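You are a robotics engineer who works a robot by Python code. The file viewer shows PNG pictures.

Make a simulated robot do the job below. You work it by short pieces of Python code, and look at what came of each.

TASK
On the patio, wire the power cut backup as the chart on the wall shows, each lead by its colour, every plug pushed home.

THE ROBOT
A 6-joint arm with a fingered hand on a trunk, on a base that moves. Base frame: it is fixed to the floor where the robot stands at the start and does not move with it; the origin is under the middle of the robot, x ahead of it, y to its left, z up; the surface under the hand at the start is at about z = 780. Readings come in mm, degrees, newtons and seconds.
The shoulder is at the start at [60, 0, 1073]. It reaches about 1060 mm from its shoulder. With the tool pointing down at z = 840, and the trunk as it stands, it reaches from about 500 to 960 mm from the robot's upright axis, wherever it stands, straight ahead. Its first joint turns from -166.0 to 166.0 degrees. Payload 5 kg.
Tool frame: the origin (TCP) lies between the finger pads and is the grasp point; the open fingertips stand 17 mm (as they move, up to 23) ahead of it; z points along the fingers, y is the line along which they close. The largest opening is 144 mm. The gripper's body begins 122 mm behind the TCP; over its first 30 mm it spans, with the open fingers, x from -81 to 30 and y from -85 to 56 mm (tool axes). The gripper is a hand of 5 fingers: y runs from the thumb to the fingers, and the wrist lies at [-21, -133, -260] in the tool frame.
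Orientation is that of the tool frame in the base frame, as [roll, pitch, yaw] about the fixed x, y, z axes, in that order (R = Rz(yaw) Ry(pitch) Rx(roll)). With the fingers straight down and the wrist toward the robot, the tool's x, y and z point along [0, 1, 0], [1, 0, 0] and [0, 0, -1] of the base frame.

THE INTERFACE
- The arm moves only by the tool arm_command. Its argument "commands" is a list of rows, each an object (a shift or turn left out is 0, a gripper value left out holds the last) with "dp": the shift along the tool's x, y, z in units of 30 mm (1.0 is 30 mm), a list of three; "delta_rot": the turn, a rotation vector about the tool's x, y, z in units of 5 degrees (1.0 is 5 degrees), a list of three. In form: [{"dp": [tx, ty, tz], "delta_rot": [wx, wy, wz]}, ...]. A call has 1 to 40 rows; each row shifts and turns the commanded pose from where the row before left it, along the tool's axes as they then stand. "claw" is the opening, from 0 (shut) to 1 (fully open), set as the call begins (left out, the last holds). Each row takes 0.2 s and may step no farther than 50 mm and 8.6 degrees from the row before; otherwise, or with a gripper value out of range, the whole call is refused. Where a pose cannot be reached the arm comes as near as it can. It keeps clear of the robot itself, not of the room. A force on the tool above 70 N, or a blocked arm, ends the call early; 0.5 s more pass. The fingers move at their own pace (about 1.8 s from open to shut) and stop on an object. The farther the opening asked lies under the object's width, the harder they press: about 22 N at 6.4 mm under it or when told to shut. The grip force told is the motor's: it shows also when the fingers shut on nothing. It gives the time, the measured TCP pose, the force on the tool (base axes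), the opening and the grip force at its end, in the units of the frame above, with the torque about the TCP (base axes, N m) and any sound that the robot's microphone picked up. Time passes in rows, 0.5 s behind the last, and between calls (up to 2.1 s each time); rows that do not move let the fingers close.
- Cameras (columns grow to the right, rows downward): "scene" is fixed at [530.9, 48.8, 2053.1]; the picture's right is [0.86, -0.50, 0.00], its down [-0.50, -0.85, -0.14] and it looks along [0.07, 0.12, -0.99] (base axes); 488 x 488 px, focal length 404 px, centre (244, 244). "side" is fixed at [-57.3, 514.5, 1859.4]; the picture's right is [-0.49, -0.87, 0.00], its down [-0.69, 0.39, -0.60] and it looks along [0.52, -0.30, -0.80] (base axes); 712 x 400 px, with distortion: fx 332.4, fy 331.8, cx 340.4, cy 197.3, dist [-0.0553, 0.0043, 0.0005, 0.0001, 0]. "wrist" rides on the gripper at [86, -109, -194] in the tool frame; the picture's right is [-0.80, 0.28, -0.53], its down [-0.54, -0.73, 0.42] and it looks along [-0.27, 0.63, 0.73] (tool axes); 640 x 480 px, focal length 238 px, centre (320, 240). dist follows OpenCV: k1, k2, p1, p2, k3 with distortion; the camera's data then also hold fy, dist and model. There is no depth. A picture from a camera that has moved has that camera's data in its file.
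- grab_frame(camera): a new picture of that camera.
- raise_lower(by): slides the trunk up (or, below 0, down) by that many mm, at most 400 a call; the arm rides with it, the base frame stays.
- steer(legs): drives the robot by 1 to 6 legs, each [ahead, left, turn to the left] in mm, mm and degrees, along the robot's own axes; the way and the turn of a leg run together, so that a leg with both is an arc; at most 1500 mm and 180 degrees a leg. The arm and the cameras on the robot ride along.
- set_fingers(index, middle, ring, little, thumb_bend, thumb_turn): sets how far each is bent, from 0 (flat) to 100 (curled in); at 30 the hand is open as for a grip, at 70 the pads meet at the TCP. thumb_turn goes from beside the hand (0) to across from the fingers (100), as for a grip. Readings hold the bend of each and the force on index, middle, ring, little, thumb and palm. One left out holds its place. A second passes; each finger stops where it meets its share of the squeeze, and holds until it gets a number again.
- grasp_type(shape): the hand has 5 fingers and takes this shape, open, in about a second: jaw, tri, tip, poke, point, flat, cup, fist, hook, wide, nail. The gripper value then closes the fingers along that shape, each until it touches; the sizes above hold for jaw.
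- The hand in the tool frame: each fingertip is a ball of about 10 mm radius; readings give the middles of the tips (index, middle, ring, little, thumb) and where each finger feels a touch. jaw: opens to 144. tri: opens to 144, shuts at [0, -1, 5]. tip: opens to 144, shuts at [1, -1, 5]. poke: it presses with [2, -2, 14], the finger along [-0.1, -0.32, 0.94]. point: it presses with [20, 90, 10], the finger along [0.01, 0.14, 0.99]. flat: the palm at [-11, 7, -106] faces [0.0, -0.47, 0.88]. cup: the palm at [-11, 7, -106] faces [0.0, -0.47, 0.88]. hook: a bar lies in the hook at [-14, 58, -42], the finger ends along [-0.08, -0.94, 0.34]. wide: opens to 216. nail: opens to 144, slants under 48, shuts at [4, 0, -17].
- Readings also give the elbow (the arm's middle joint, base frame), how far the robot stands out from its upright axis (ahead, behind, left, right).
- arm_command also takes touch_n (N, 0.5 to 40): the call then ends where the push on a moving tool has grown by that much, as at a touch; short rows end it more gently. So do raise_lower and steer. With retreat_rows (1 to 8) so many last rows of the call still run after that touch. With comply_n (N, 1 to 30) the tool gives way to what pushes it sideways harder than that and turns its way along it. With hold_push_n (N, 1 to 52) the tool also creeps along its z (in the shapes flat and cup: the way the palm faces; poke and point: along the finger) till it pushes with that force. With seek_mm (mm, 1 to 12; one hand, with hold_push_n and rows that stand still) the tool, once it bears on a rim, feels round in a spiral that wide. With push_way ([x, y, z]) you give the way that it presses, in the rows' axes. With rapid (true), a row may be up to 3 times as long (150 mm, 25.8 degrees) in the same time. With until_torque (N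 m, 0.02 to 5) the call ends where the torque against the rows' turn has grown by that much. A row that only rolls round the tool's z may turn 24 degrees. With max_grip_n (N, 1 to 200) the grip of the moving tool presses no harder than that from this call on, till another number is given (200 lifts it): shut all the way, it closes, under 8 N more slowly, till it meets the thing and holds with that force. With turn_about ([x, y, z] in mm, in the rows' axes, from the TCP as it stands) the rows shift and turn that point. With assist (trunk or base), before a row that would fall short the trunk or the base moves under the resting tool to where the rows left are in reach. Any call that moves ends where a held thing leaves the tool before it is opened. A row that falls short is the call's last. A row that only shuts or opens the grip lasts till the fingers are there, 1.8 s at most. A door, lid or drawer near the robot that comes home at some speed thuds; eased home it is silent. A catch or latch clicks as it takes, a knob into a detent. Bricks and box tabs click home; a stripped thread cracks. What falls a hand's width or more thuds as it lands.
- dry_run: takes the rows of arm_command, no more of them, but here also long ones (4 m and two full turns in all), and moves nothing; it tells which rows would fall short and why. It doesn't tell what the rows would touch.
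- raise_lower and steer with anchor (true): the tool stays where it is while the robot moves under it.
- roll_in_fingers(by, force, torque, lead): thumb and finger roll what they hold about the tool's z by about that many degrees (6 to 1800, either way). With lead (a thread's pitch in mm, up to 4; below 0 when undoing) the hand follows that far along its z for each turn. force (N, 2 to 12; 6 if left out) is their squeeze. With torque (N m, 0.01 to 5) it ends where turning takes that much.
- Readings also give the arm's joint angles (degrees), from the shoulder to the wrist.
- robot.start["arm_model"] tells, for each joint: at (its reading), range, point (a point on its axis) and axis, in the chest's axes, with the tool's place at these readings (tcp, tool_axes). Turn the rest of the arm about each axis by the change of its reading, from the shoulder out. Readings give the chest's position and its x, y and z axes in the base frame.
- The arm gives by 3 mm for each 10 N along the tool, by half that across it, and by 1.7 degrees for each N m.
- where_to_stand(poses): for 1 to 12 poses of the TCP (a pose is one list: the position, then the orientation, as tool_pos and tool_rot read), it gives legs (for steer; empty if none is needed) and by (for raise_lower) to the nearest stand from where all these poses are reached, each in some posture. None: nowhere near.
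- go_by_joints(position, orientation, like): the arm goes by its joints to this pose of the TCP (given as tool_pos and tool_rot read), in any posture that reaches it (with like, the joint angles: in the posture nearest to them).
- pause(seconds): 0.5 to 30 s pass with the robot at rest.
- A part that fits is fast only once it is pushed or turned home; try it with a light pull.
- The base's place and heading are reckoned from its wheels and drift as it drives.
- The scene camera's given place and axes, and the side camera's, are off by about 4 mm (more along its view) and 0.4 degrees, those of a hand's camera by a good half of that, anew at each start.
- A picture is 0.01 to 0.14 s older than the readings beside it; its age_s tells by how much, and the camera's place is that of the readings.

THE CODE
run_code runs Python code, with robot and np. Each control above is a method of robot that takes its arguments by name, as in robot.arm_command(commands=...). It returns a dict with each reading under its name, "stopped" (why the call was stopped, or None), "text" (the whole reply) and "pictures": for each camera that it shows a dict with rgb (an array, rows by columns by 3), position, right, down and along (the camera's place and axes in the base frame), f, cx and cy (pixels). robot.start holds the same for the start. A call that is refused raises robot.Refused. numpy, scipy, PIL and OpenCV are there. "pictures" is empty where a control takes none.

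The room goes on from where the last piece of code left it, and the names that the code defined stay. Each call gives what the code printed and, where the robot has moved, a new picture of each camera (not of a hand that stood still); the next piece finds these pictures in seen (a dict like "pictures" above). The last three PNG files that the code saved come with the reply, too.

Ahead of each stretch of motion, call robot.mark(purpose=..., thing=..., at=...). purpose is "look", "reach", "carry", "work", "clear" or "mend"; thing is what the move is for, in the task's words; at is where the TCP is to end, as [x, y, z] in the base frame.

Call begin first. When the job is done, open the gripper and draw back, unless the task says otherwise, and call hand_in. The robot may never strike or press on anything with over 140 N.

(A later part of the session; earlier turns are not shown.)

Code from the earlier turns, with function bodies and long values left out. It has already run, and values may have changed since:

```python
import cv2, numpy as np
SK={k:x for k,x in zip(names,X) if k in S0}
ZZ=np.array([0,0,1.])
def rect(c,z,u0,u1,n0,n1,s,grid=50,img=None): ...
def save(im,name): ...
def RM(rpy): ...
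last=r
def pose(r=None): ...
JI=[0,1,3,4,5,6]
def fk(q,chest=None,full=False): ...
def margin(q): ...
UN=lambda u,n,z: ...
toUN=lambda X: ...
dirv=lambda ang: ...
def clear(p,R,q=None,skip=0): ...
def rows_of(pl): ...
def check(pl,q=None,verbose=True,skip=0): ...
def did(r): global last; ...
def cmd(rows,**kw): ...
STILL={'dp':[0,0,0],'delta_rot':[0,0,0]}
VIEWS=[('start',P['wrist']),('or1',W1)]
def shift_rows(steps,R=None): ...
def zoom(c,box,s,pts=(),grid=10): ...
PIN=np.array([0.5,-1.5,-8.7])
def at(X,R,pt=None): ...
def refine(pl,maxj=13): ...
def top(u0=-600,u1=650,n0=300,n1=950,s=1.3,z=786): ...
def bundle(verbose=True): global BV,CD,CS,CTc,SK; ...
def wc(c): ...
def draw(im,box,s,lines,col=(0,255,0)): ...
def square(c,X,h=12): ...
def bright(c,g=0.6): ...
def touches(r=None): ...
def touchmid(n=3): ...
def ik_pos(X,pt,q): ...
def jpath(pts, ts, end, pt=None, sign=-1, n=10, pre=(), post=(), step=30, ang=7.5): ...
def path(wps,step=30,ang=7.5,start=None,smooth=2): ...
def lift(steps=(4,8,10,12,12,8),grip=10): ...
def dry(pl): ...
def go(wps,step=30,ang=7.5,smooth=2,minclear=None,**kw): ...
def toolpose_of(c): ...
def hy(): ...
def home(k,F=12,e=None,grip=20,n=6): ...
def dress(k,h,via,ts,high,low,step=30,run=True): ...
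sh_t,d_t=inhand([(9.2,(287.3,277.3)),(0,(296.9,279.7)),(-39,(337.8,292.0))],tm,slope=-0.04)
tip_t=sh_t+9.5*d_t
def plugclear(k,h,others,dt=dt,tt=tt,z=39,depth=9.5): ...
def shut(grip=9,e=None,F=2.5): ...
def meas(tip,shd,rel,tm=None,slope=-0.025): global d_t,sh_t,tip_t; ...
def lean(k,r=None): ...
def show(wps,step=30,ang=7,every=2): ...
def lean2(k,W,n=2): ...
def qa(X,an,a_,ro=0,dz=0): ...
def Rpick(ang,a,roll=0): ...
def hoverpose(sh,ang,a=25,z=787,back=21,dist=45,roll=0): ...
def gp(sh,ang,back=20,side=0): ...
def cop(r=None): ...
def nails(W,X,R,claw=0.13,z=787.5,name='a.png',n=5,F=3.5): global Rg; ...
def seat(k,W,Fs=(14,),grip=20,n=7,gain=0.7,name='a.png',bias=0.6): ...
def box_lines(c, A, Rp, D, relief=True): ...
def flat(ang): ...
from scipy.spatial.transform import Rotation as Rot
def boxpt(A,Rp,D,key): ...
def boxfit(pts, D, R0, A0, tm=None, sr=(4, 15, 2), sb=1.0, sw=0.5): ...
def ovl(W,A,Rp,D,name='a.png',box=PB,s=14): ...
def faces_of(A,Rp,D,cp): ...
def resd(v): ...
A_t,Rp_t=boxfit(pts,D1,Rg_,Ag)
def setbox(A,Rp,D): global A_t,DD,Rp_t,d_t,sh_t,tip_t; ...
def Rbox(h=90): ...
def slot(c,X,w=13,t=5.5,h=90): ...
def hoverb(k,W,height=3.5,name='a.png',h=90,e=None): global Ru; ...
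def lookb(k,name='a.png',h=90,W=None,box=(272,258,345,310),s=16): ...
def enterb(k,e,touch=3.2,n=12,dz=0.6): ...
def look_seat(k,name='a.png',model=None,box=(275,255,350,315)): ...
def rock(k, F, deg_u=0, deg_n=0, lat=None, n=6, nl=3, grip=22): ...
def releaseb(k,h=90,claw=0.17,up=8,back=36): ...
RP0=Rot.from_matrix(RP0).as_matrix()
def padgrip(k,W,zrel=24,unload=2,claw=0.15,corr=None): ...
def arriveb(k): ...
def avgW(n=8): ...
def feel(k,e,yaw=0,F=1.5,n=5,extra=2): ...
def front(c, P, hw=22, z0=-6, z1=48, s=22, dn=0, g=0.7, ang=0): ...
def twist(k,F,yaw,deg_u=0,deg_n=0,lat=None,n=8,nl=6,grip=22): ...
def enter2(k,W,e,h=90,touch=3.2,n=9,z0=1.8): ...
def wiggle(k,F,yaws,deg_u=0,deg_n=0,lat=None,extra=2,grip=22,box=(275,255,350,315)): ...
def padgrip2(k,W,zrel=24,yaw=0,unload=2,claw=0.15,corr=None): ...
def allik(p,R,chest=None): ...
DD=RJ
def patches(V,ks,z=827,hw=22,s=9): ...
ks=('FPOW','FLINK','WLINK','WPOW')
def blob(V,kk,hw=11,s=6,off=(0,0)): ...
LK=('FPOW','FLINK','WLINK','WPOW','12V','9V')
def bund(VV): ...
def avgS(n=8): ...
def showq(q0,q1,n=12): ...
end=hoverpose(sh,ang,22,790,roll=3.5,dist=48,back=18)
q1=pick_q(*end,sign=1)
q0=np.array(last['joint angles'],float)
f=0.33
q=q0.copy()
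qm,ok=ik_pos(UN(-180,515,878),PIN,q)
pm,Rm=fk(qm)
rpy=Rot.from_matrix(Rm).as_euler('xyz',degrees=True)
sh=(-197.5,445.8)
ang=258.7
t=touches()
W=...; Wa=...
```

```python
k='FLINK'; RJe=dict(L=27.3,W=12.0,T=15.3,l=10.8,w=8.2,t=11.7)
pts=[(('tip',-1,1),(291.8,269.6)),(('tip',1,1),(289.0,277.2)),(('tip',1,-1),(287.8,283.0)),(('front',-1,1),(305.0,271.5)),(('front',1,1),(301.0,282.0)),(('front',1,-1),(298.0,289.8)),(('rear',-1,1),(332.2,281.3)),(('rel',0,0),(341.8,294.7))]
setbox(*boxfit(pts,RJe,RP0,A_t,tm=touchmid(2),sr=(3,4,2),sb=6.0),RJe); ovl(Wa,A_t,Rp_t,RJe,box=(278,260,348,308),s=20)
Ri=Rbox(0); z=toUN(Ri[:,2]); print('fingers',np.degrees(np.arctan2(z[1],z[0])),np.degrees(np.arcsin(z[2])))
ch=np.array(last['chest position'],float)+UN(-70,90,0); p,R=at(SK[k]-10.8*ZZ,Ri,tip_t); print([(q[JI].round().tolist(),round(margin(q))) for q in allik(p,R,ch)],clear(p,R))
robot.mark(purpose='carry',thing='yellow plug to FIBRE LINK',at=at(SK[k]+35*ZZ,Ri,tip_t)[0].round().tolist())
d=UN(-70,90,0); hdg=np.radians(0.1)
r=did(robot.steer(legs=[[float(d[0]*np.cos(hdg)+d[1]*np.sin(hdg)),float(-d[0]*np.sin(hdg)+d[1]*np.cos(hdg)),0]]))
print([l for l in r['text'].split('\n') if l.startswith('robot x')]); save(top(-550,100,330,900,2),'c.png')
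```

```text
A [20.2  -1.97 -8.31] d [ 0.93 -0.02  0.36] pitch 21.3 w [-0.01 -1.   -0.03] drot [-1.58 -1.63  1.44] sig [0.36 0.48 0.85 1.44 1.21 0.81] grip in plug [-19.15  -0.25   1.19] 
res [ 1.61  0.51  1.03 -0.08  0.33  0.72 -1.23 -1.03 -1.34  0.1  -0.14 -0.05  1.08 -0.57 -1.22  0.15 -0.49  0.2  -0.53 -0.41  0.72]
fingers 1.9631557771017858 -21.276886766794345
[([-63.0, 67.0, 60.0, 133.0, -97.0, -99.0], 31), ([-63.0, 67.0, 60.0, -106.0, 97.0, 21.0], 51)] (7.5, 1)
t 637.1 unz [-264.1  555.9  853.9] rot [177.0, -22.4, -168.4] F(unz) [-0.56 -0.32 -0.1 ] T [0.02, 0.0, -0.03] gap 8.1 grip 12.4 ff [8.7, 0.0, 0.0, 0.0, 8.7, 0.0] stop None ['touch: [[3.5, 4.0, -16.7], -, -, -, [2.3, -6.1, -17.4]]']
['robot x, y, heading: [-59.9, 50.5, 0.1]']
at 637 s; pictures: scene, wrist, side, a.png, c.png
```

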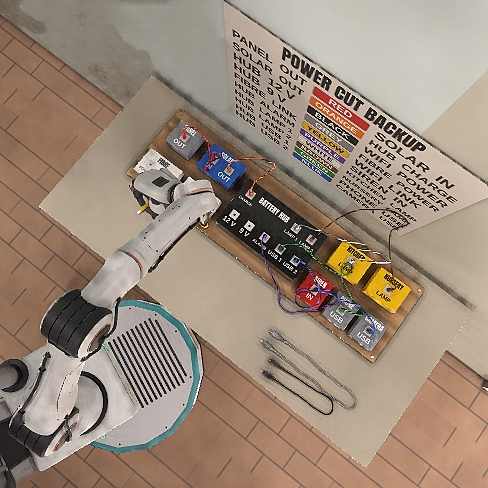

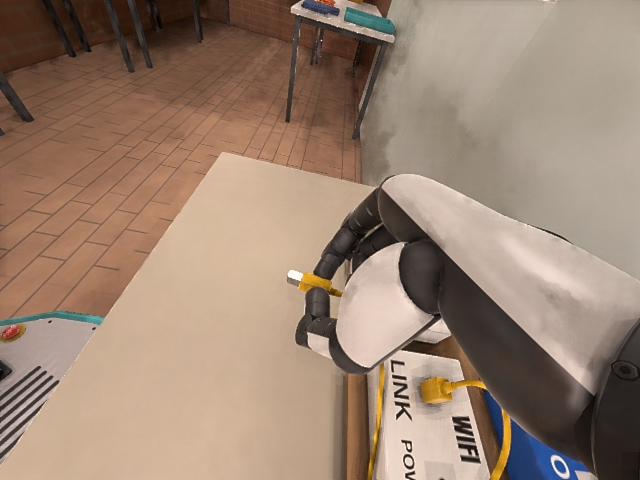

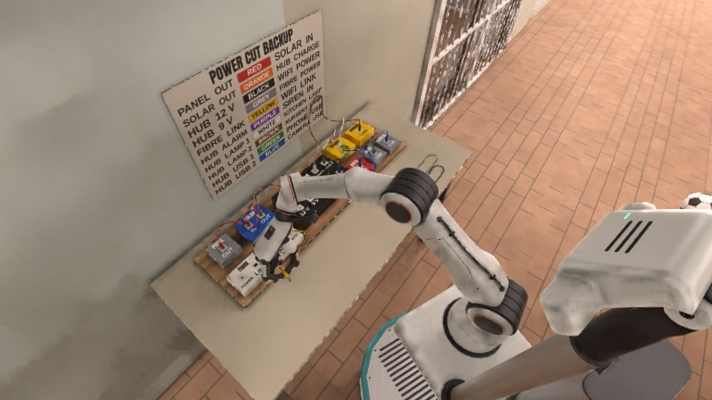

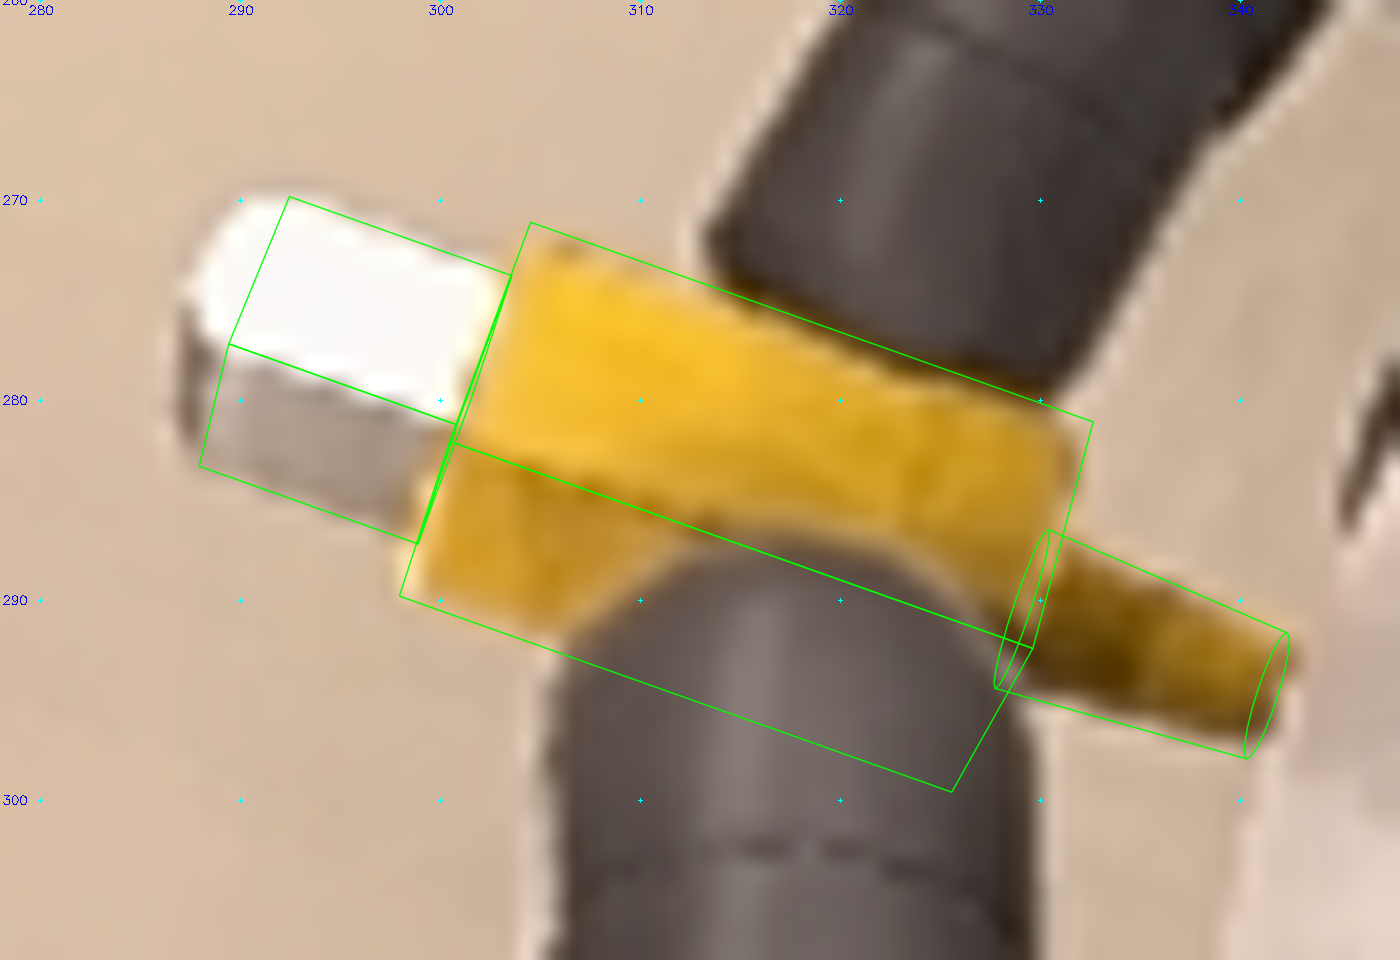

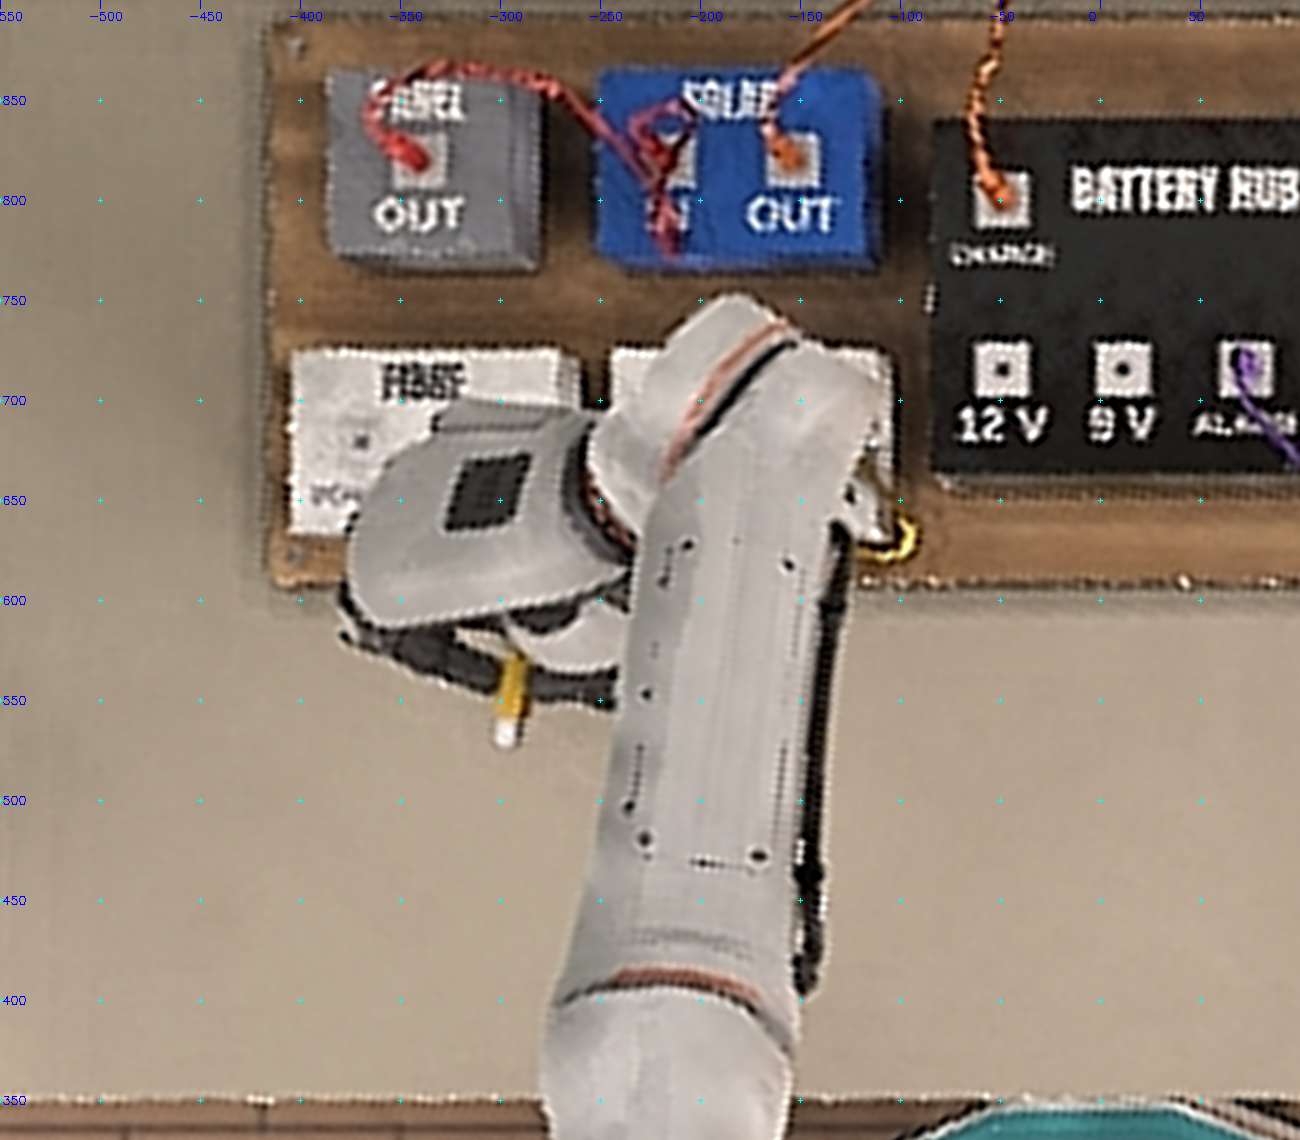

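```python
endp=at(SK[k]+35*ZZ,Ri,tip_t)
wps=jpath([UN(-268,585,960),UN(-280,670,1090),UN(-285,735,1090),UN(-290,715,985)],[0.1,0.35,0.58,0.85],endp,sign=1)
show(wps,32,7,1); print(dry(refine(path(wps,32,7))))
```

```text
[-262.  558.  862.] plug [-0.17 -0.99  0.02] fingers -108 -67 [ -26.   45.   82.   23.   84. -115.] (35.2, 11)
[-262.  561.  871.] plug [-0.17 -0.99  0.01] fingers -106 -68 [ -27.   44.   81.   22.   84. -114.] (43.2, 11)
[-264.  567.  895.] plug [-0.16 -0.99 -0.03] fingers -99 -70 [ -28.   42.   80.   19.   84. -111.] (66.3, 11)
[-266.  575.  922.] plug [-0.15 -0.99 -0.07] fingers -91 -72 [ -29.   40.   79.   15.   84. -107.] (91.2, 13)
[-268.  584.  952.] plug [-0.15 -0.98 -0.11] fingers -78 -74 [ -31.   37.   76.   11.   85. -102.] (117.7, 10)
[-270.  598.  980.] plug [-0.16 -0.97 -0.16] fingers -61 -75 [-33.  36.  72.   5.  85. -96.] (140.5, 10)
[-272.  615. 1007.] plug [-0.18 -0.96 -0.22] fingers -44 -74 [-35.  36.  67.  -1.  86. -90.] (162.5, 1)
[-275.  633. 1033.] plug [-0.22 -0.93 -0.29] fingers -30 -72 [-37.  37.  62.  -8.  87. -83.] (183.9, 1)
[-277.  650. 1059.] plug [-0.25 -0.9  -0.36] fingers -20 -69 [-39.  37.  57. -14.  87. -76.] (175.4, 14)
[-279.  665. 1079.] plug [-0.29 -0.86 -0.43] fingers -14 -67 [-40.  38.  53. -20.  88. -70.] (162.9, 14)
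[-281.  680. 1089.] plug [-0.34 -0.8  -0.49] fingers -11 -64 [-42.  40.  48. -27.  89. -63.] (149.0, 14)
[-282.  695. 1090.] plug [-0.38 -0.74 -0.55] fingers -10 -62 [-44.  43.  44. -33.  90. -56.] (136.0, 14)
[-283.  709. 1090.] plug [-0.42 -0.67 -0.61] fingers -9 -59 [-45.  46.  40. -40.  90. -50.] (124.4, 14)
[-284.  722. 1090.] plug [-0.45 -0.59 -0.67] fingers -8 -57 [-47.  48.  36. -46.  91. -43.] (114.3, 14)
[-285.  731. 1084.] plug [-0.47 -0.51 -0.72] fingers -7 -55 [-48.  51.  34. -52.  92. -37.] (109.4, 12)
[-286.  731. 1070.] plug [-0.46 -0.44 -0.77] fingers -8 -52 [-50.  52.  35. -59.  92. -30.] (111.5, 12)
[-287.  727. 1048.] plug [-0.43 -0.37 -0.82] fingers -9 -48 [-52.  54.  37. -66.  93. -23.] (118.7, 14)
[-288.  723. 1026.] plug [-0.39 -0.29 -0.87] fingers -9 -44 [-54.  55.  40. -73.  94. -15.] (127.0, 12)
[-289.  718. 1003.] plug [-0.33 -0.21 -0.92] fingers -8 -40 [-56.  57.  43. -81.  95.  -7.] (129.4, 2)
[-289.  711.  978.] plug [-0.25 -0.14 -0.96] fingers -6 -35 [-58.  58.  47. -88.  96.  -0.] (109.0, 2)
[-288.  699.  949.] plug [-0.17 -0.09 -0.98] fingers -4 -31 [-60.  59.  52. -94.  96.   6.] (90.2, 2)
[-287.  687.  923.] plug [-0.09 -0.05 -0.99] fingers -1 -26 [ -62.   61.   57. -100.   97.   12.] (80.2, 2)
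[-286.  677.  900.] plug [-0.02 -0.01 -1.  ] fingers 1 -23 [ -63.   62.   61. -105.   98.   17.] (62.1, 1)
[-285.  673.  892.] plug [ 0.  0. -1.] fingers 2 -21 [ -63.   62.   63. -106.   98.   19.] (53.3, 1)
rows 23 ik True margin 32 jump 8 |j6|min 84 clear (35.2, 11) end [ -63.   62.   63. -106.   98.   19.]
True
at 637 s; pictures: scene, wrist, side
```

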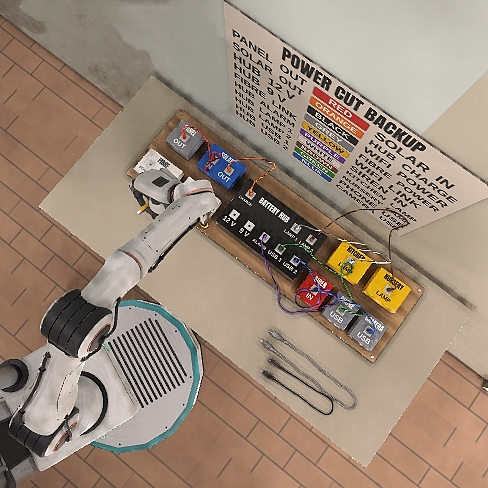

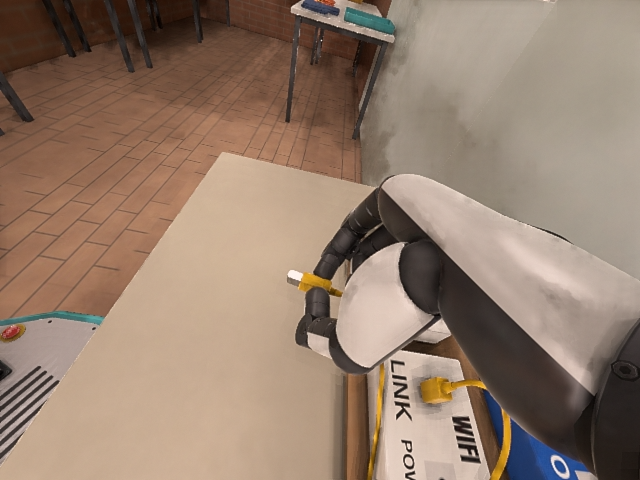

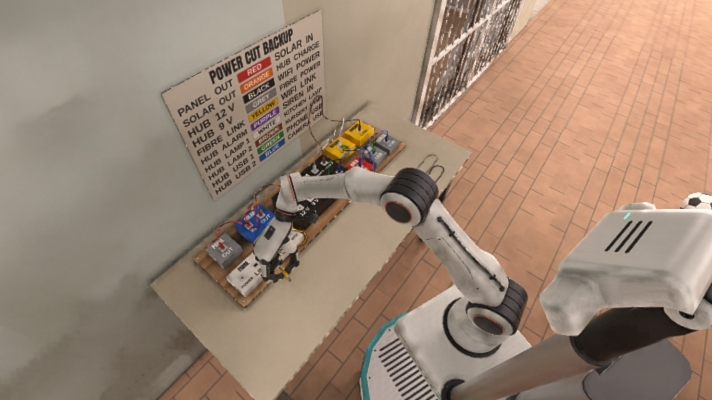

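```python
Vd=avgW(6); VIEWS.append(('drive2',Vd))
endp=at(SK[k]+40*ZZ,Ri,tip_t)
wps=jpath([UN(-268,585,960),UN(-280,670,1090),UN(-285,735,1090),UN(-290,715,985)],[0.1,0.35,0.58,0.85],endp,sign=1)
robot.mark(purpose='carry',thing='yellow plug to FIBRE LINK',at=endp[0].round().tolist())
r=go(wps,step=32,ang=7,minclear=15,claw=0.0,max_grip_n=13)
Wa=avgW(8); W=Wa; VIEWS.append(('FLINK',Wa)); c=wc(Wa)
box=(225,235,350,320); im=zoom(bright(Wa,1.2),box,10); draw(im,box,10,[slot(c,SK[k],12.7,9.2,90),square(c,SK[k])],(255,0,255)); draw(im,box,10,box_lines(CTc,A_t,Rp_t,DD)); save(im,'b.png')
save(np.vstack([patches(Vd,ks),patches(Wa,ks)]),'a.png'); save(top(-550,100,330,950,2),'c.png')
```

```text
rows 23 ik True margin 32 jump 8 |j6|min 84 clear (35.2, 11) end [ -63.   62.   63. -106.   98.   18.]
t 642.2 unz [-277.88  675.87  894.6 ] rot [175.0, 68.6, 108.5] F(unz) [ 0.22  0.02 -0.2 ] T [0.01, -0.01, -0.05] gap 6.3 grip 12.9 ff [11.2, 0.1, 0.0, 0.0, 11.0, 0.0] stop None ['touch: [[5.0, 4.9, -16.7], -, -, -, [2.5, -7.0, -15.8]]', "joints allow a turn about the tool's z of: [50.0, -70.0]"]
at 642 s; pictures: scene, wrist, side, b.png, a.png, c.png
```

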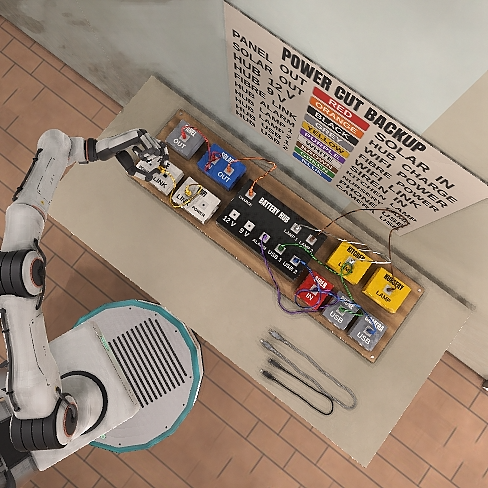

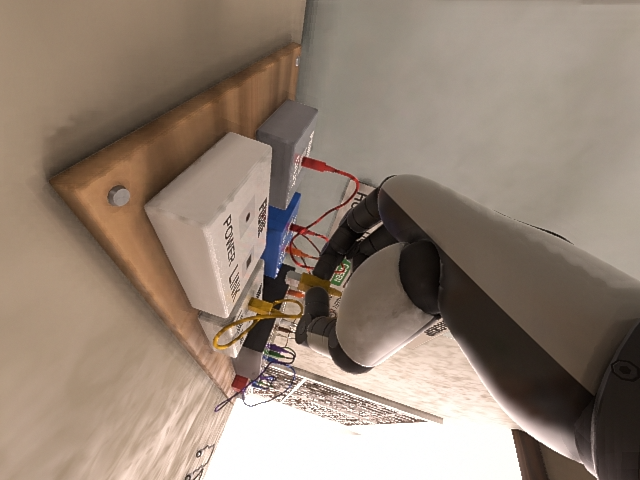

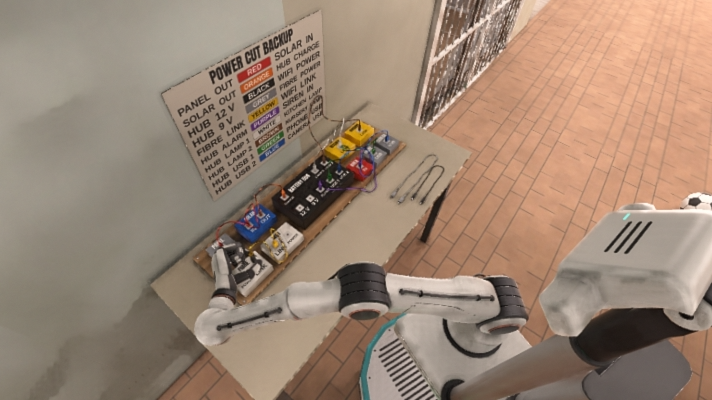

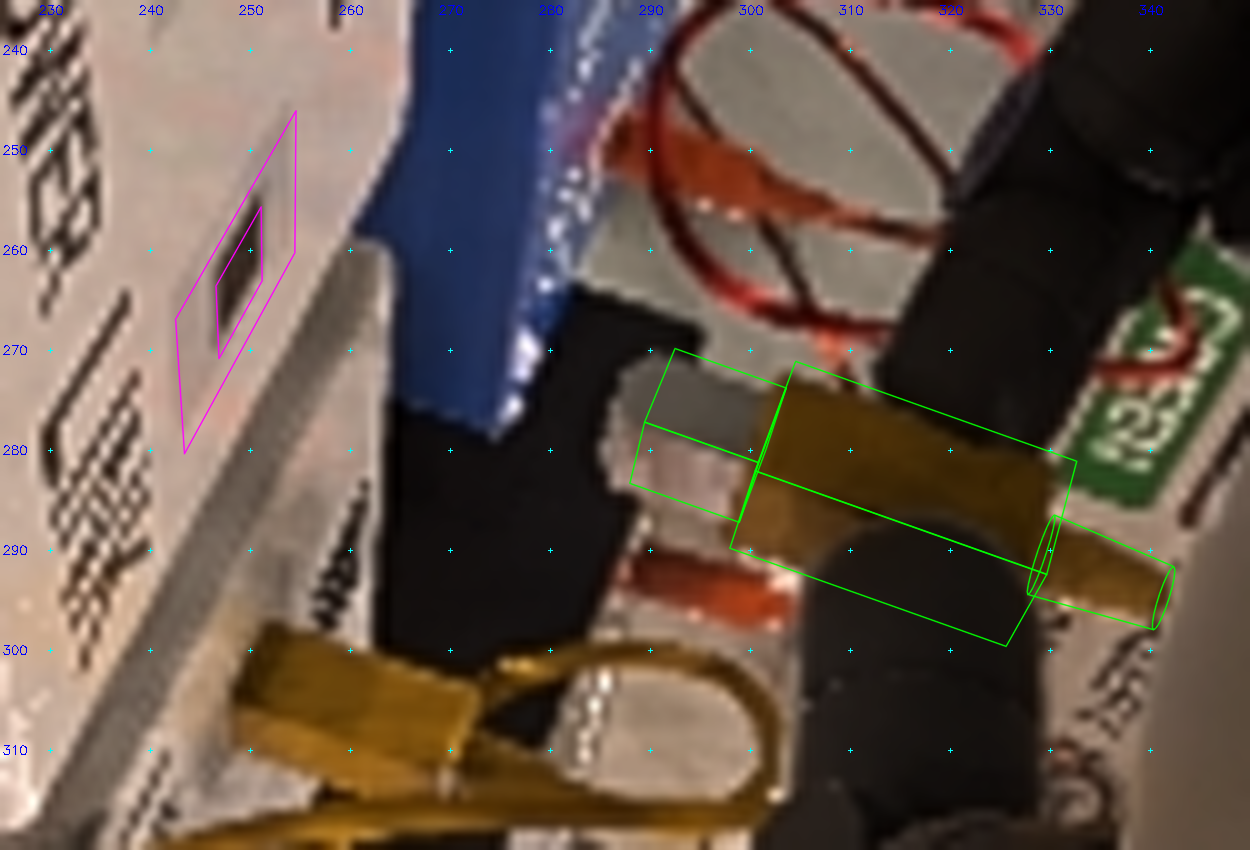

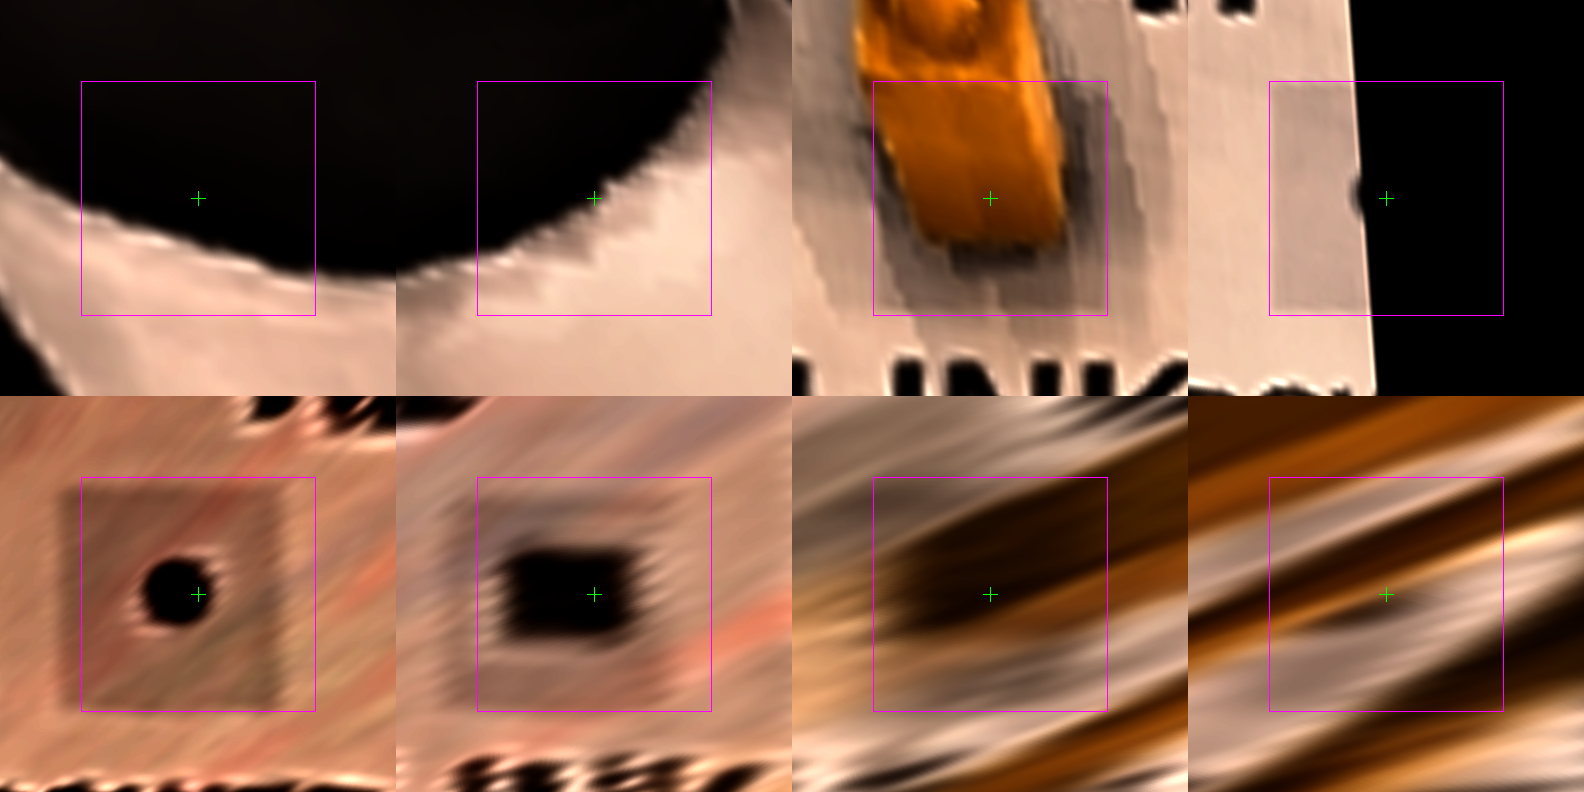

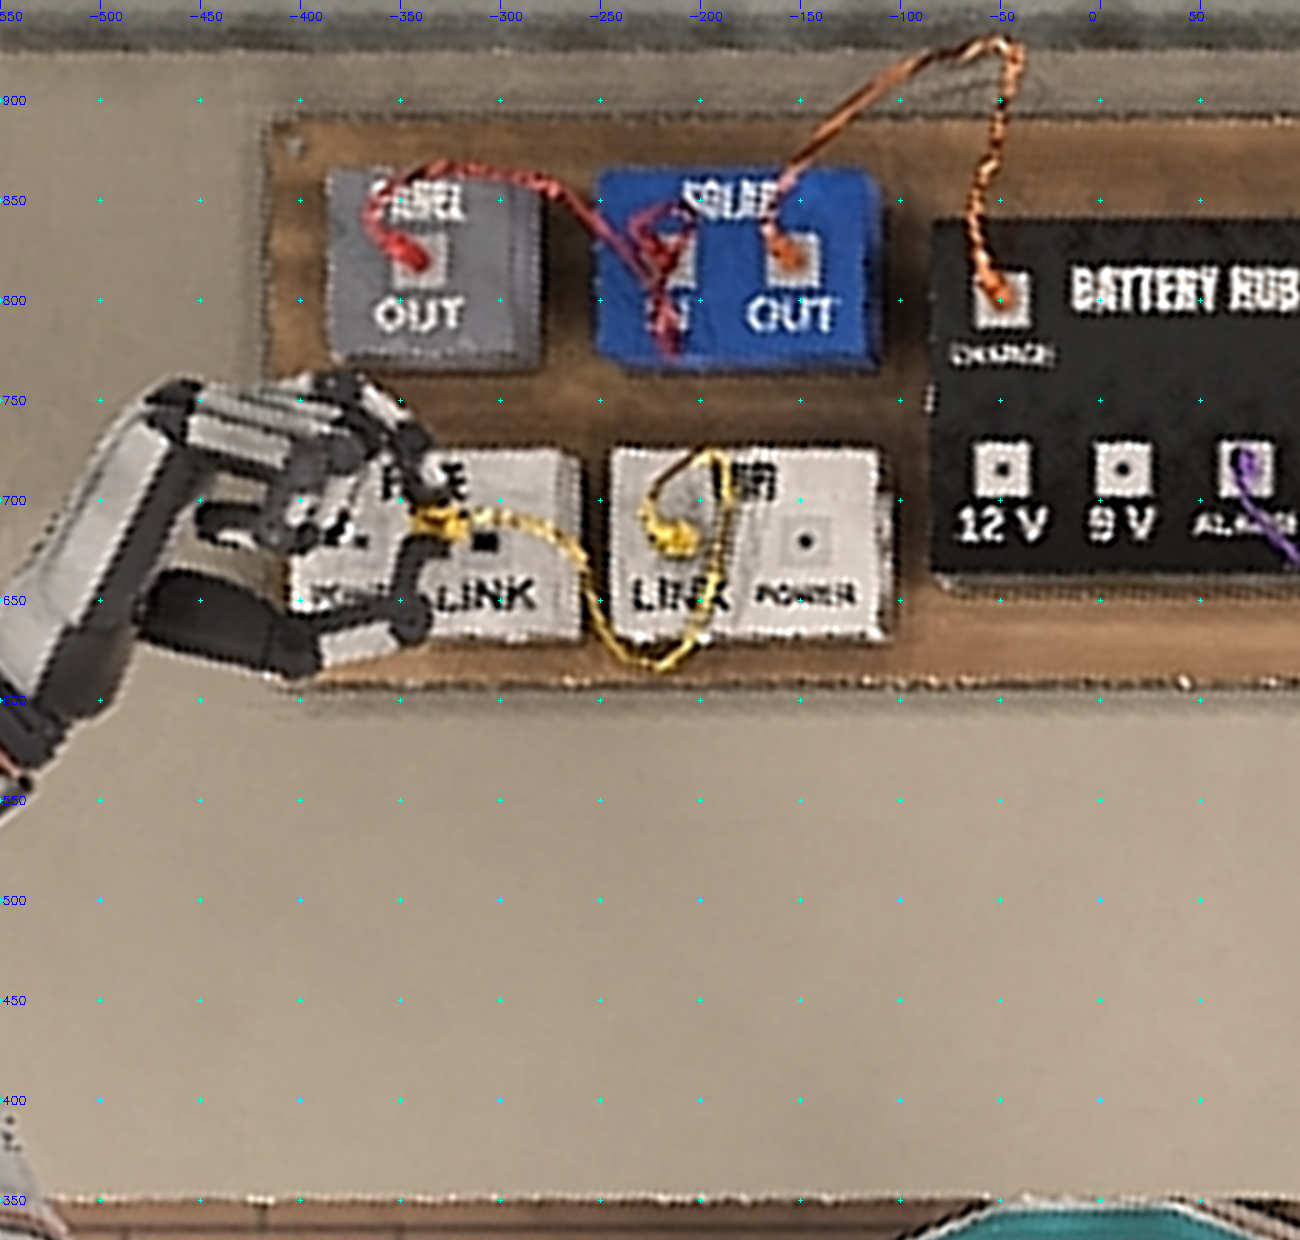

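```python
for kk in LK: SK[kk]=SK[kk]+UN(-0.8,0.8,0)
SK['FLINK']=SK['FLINK']+UN(-0.2,0.3,-0.5)
bx=(278,260,348,308); save(zoom(bright(Wa,.55),bx,20),'a.png')
```

```text
at 642 s; pictures: a.png
```

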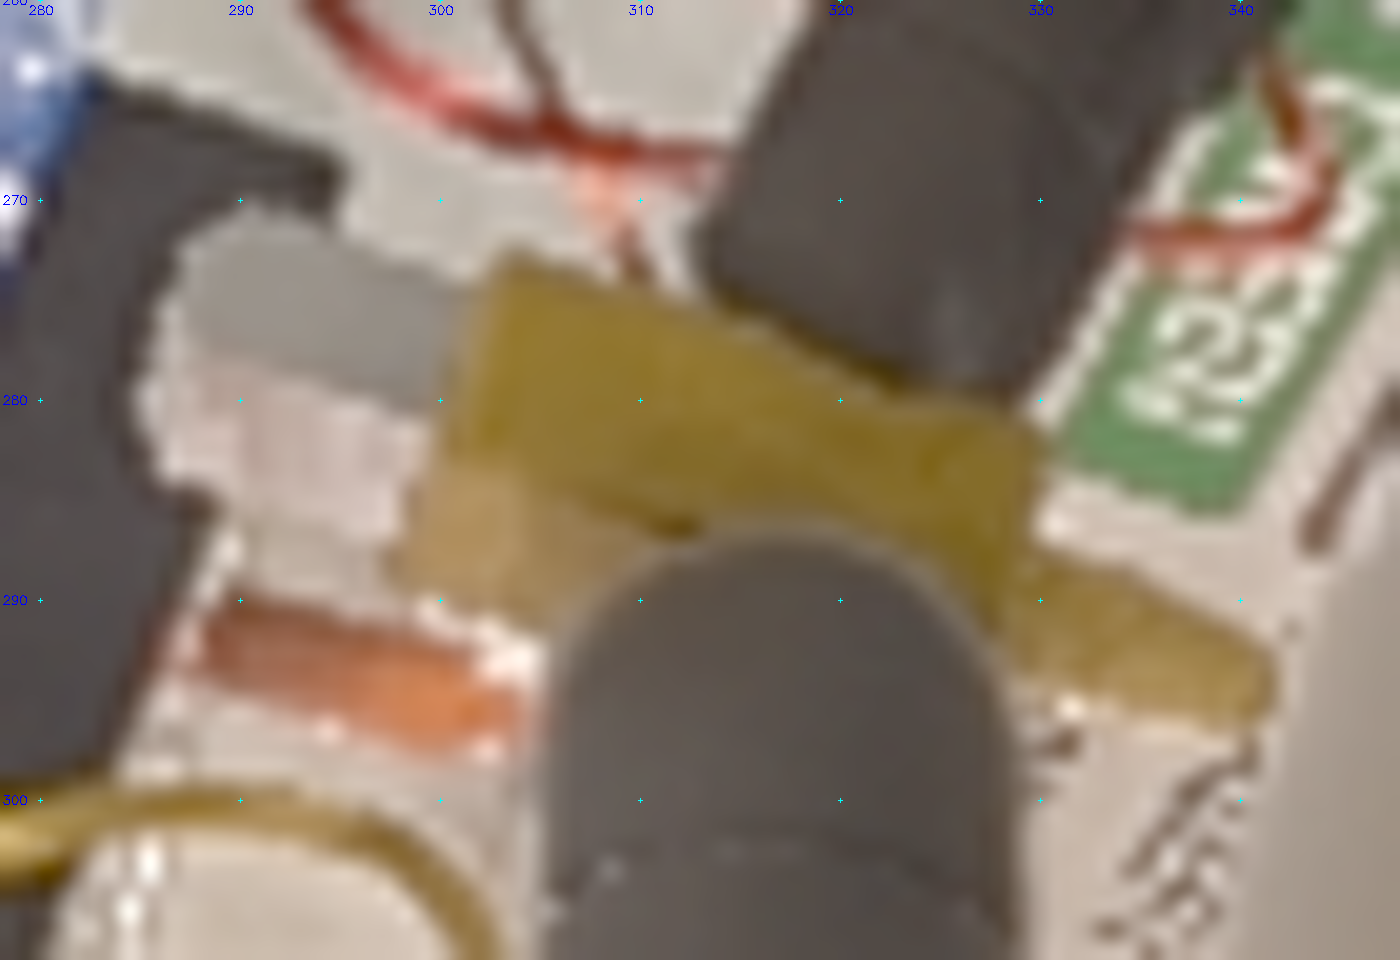

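```python
pts=[(('tip',-1,1),(290.6,270.3)),(('tip',1,1),(287.8,278.0)),(('tip',1,-1),(286.4,283.8)),(('front',-1,1),(303.4,272.2)),(('front',1,1),(299.8,282.4)),(('front',1,-1),(297.0,290.0)),(('rear',-1,1),(330.8,281.3)),(('rel',0,0),(340.8,294.2))]
setbox(*boxfit(pts,RJe,Rp_t,A_t,tm=touchmid(1),sr=(2,5,1.2),sb=6.0),RJe); ovl(Wa,A_t,Rp_t,RJe,box=bx,s=20,name='c.png')
def lookb(k,name='a.png',h=90,W=None,box=(272,258,345,310),s=16):
    W=avgW(4) if W is None else W; p,R=toolpose_of(W); c=wc(W); print('tip-hole',toUN(p+R@tip_t-SK[k]),toUN(R@d_t),toUN(R@Rp_t[:,1]))
    im=zoom(bright(W,.8),box,s); save(im.copy(),'b.png')
    draw(im,box,s,box_lines(CTc,A_t,Rp_t,DD)); draw(im,box,s,[slot(c,SK[k],DD['w']+1,DD['t']+1,h),square(c,SK[k])],(255,0,255)); save(im,name); return W
Ru=Rbox(0); pl=path([at(SK[k]+5.5*ZZ,Ru,tip_t)],step=9,ang=3,start=toolpose_of(W)); ok,q,cl,j=check(pl); assert ok and j<25
cmd(rows_of(pl)+[STILL]); W=lookb(k,h=0)
```

```text
A [20.62 -2.18 -6.79] d [ 0.93 -0.04  0.37] pitch 21.6 w [-0.03 -1.   -0.03] drot [-0.43  0.3   1.06] sig [0.35 0.47 0.83 1.27 1.15 0.7 ] grip in plug [-19.2   -0.26   2.6 ] 
res [ 1.11  0.48  0.86 -0.16  1.03  0.36 -0.76 -1.62 -1.41  0.52 -0.23  0.53  1.18 -0.83 -1.64  0.44 -0.52  0.43 -0.21  0.06  0.88]
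rows 6 ik True margin 52 jump 1 |j6|min 98 clear (24.0, 1) end [ -64.   66.   61. -107.   98.   21.]
t 643.9 unz [-279.9   675.92  861.3 ] rot [173.9, 68.8, 107.2] F(unz) [-0.48  0.41 -0.1 ] T [-0.02, -0.02, 0.03] gap 6.3 grip 12.9 ff [11.1, 0.0, 0.0, 0.0, 11.1, 0.0] stop None ['touch: [[5.2, 4.8, -15.4], -, -, -, [3.0, -7.6, -15.7]]', "joints allow a turn about the tool's z of: [40.0, -70.0]"]
tip-hole [ 0.36 -0.46  5.94] [ 0.01 -0.01 -1.  ] [ 0.   -1.    0.01]
at 644 s; pictures: scene, wrist, side, c.png, b.png, a.png
```

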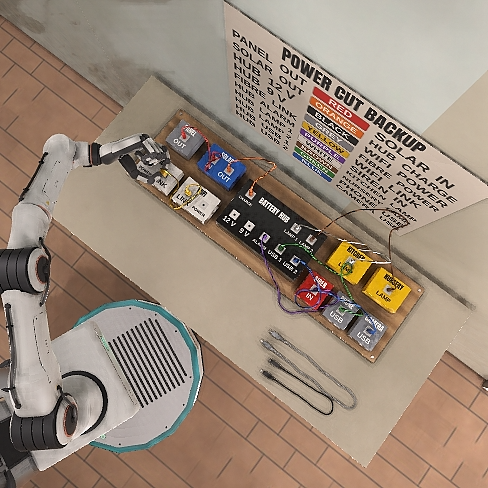

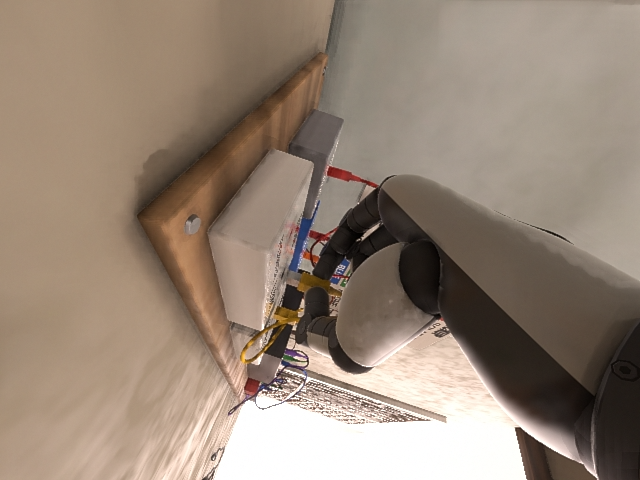

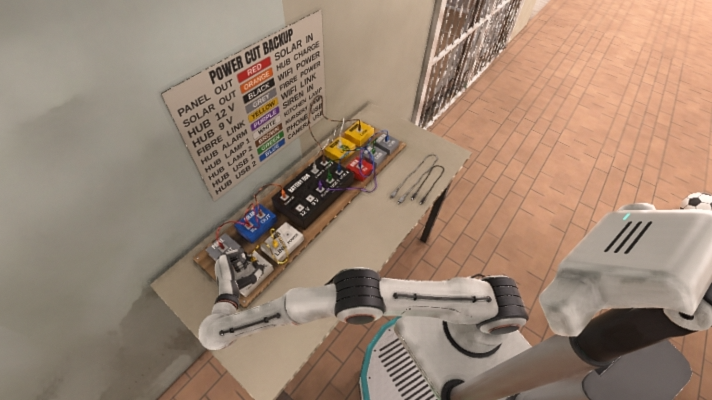

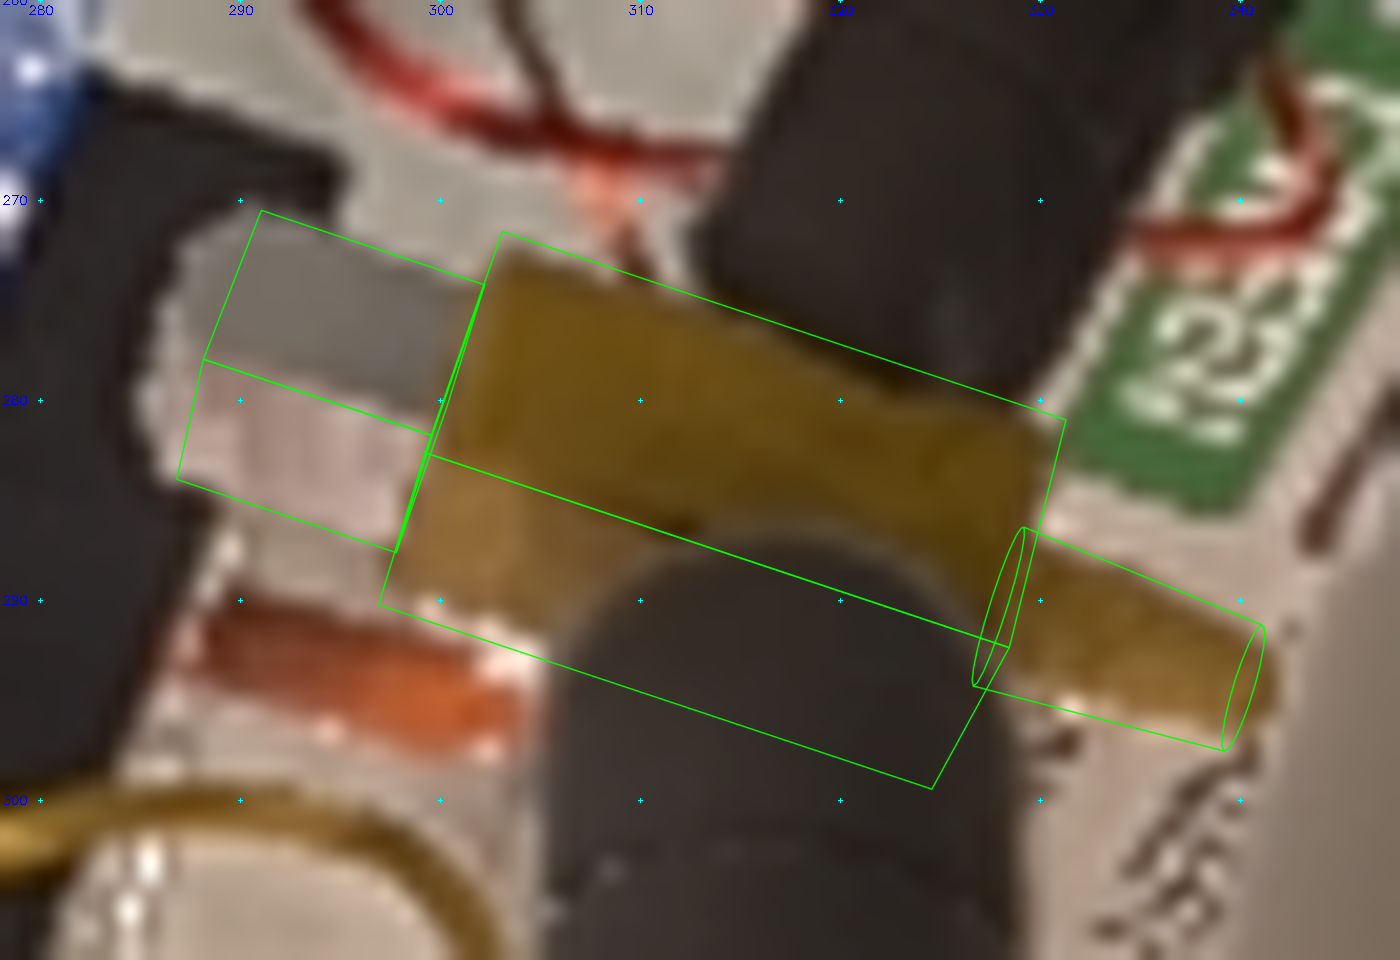

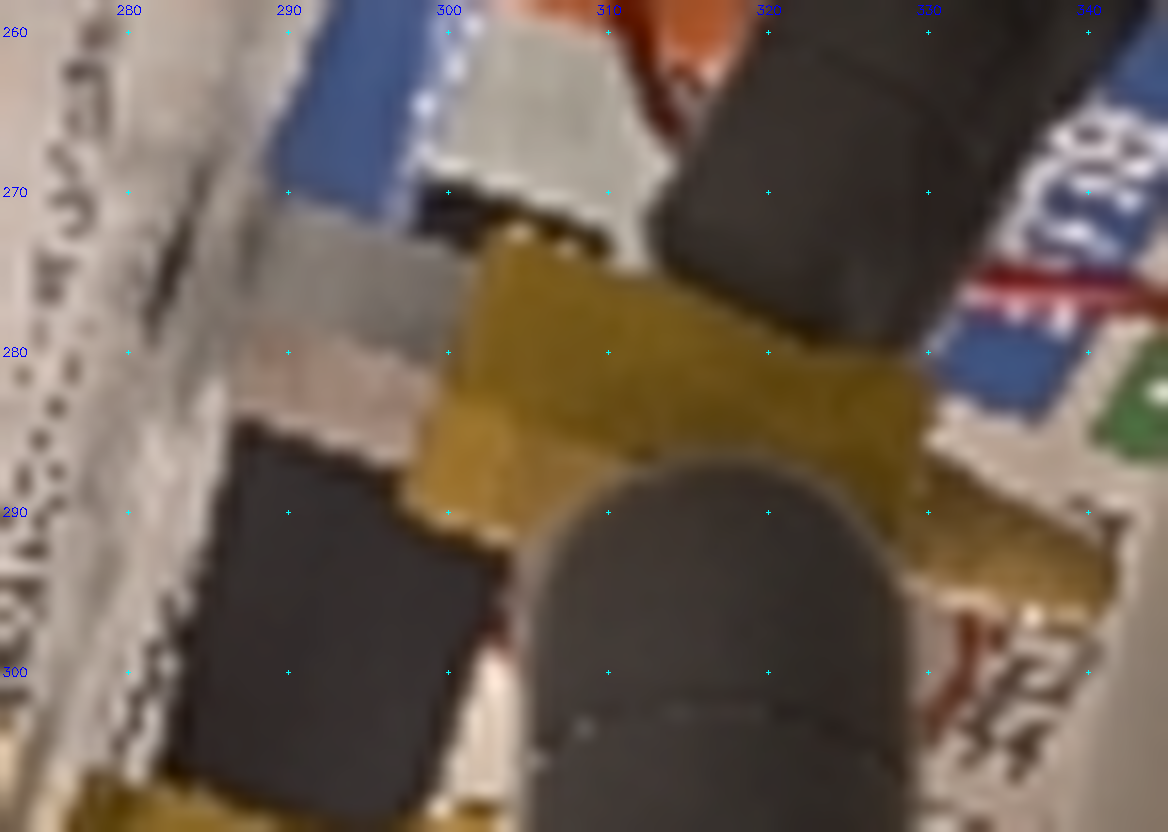

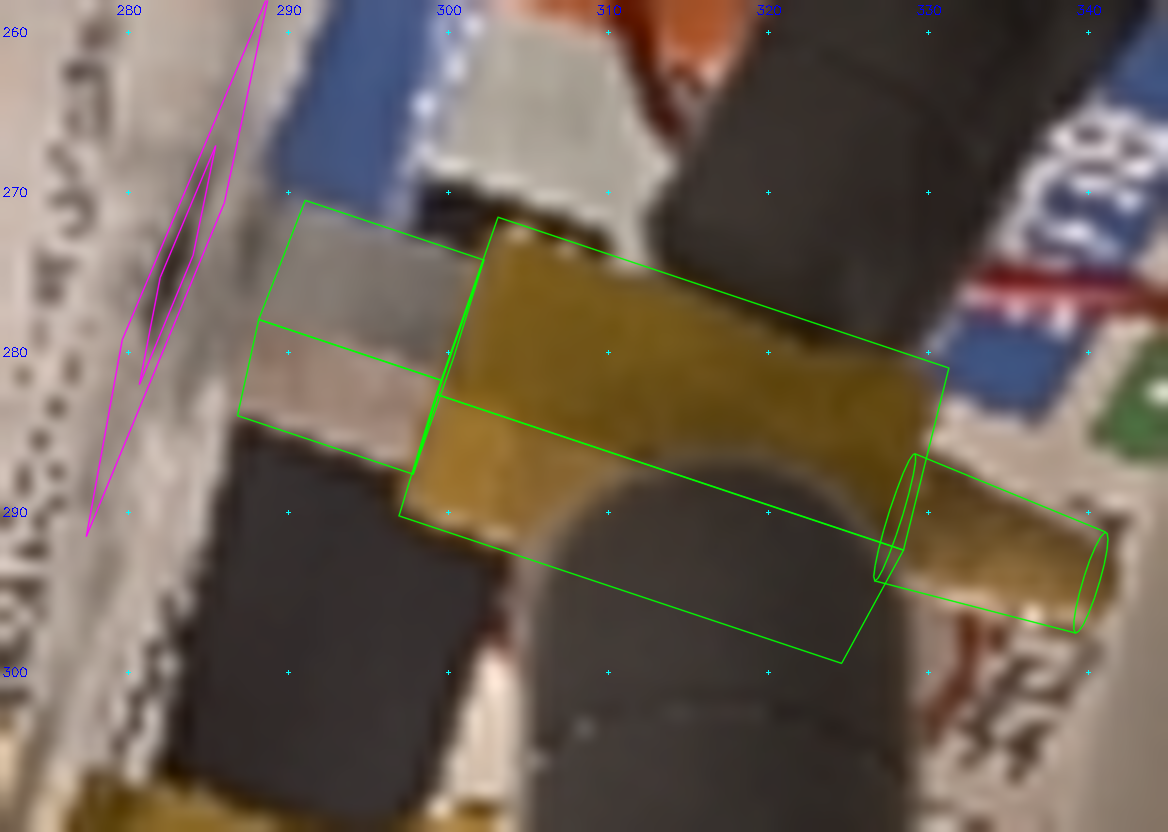

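```python
robot.mark(purpose='work',thing='yellow plug into FIBRE LINK',at=(pose()[0]-17*ZZ).round().tolist())
e=UN(-0.6,1.0,0)
r=cmd(shift_rows([e/2-1.0*ZZ]*2+[-1.2*ZZ]*10),touch_n=4.0); W=lookb(k,h=0)
```

```text
t 646.6 unz [-280.28  676.6   851.3 ] rot [173.9, 68.8, 107.2] F(unz) [ 1.69  0.73 -0.6 ] T [-0.03, 0.0, 0.03] gap 6.6 grip 12.7 ff [11.0, 0.1, 0.0, 0.0, 10.8, 0.0] stop stopped in row 11: the force on the tool changed by as much as was asked; the commanded pose now lies on the row's line, as far along as the tool got ['touch: [[5.0, 5.0, -16.5], -, -, -, [4.0, -7.1, -16.7]]', "joints allow a turn about the tool's z of: [40.0, -70.0]", "stopped in row 11: the force on the tool changed by as much as was asked; the commanded pose now lies on the row's line, as far along as the tool got"]
tip-hole [-0.55  1.04 -2.8 ] [ 0.01 -0.   -1.  ] [ 0. -1.  0.]
at 647 s; pictures: scene, wrist, side, b.png, a.png
```

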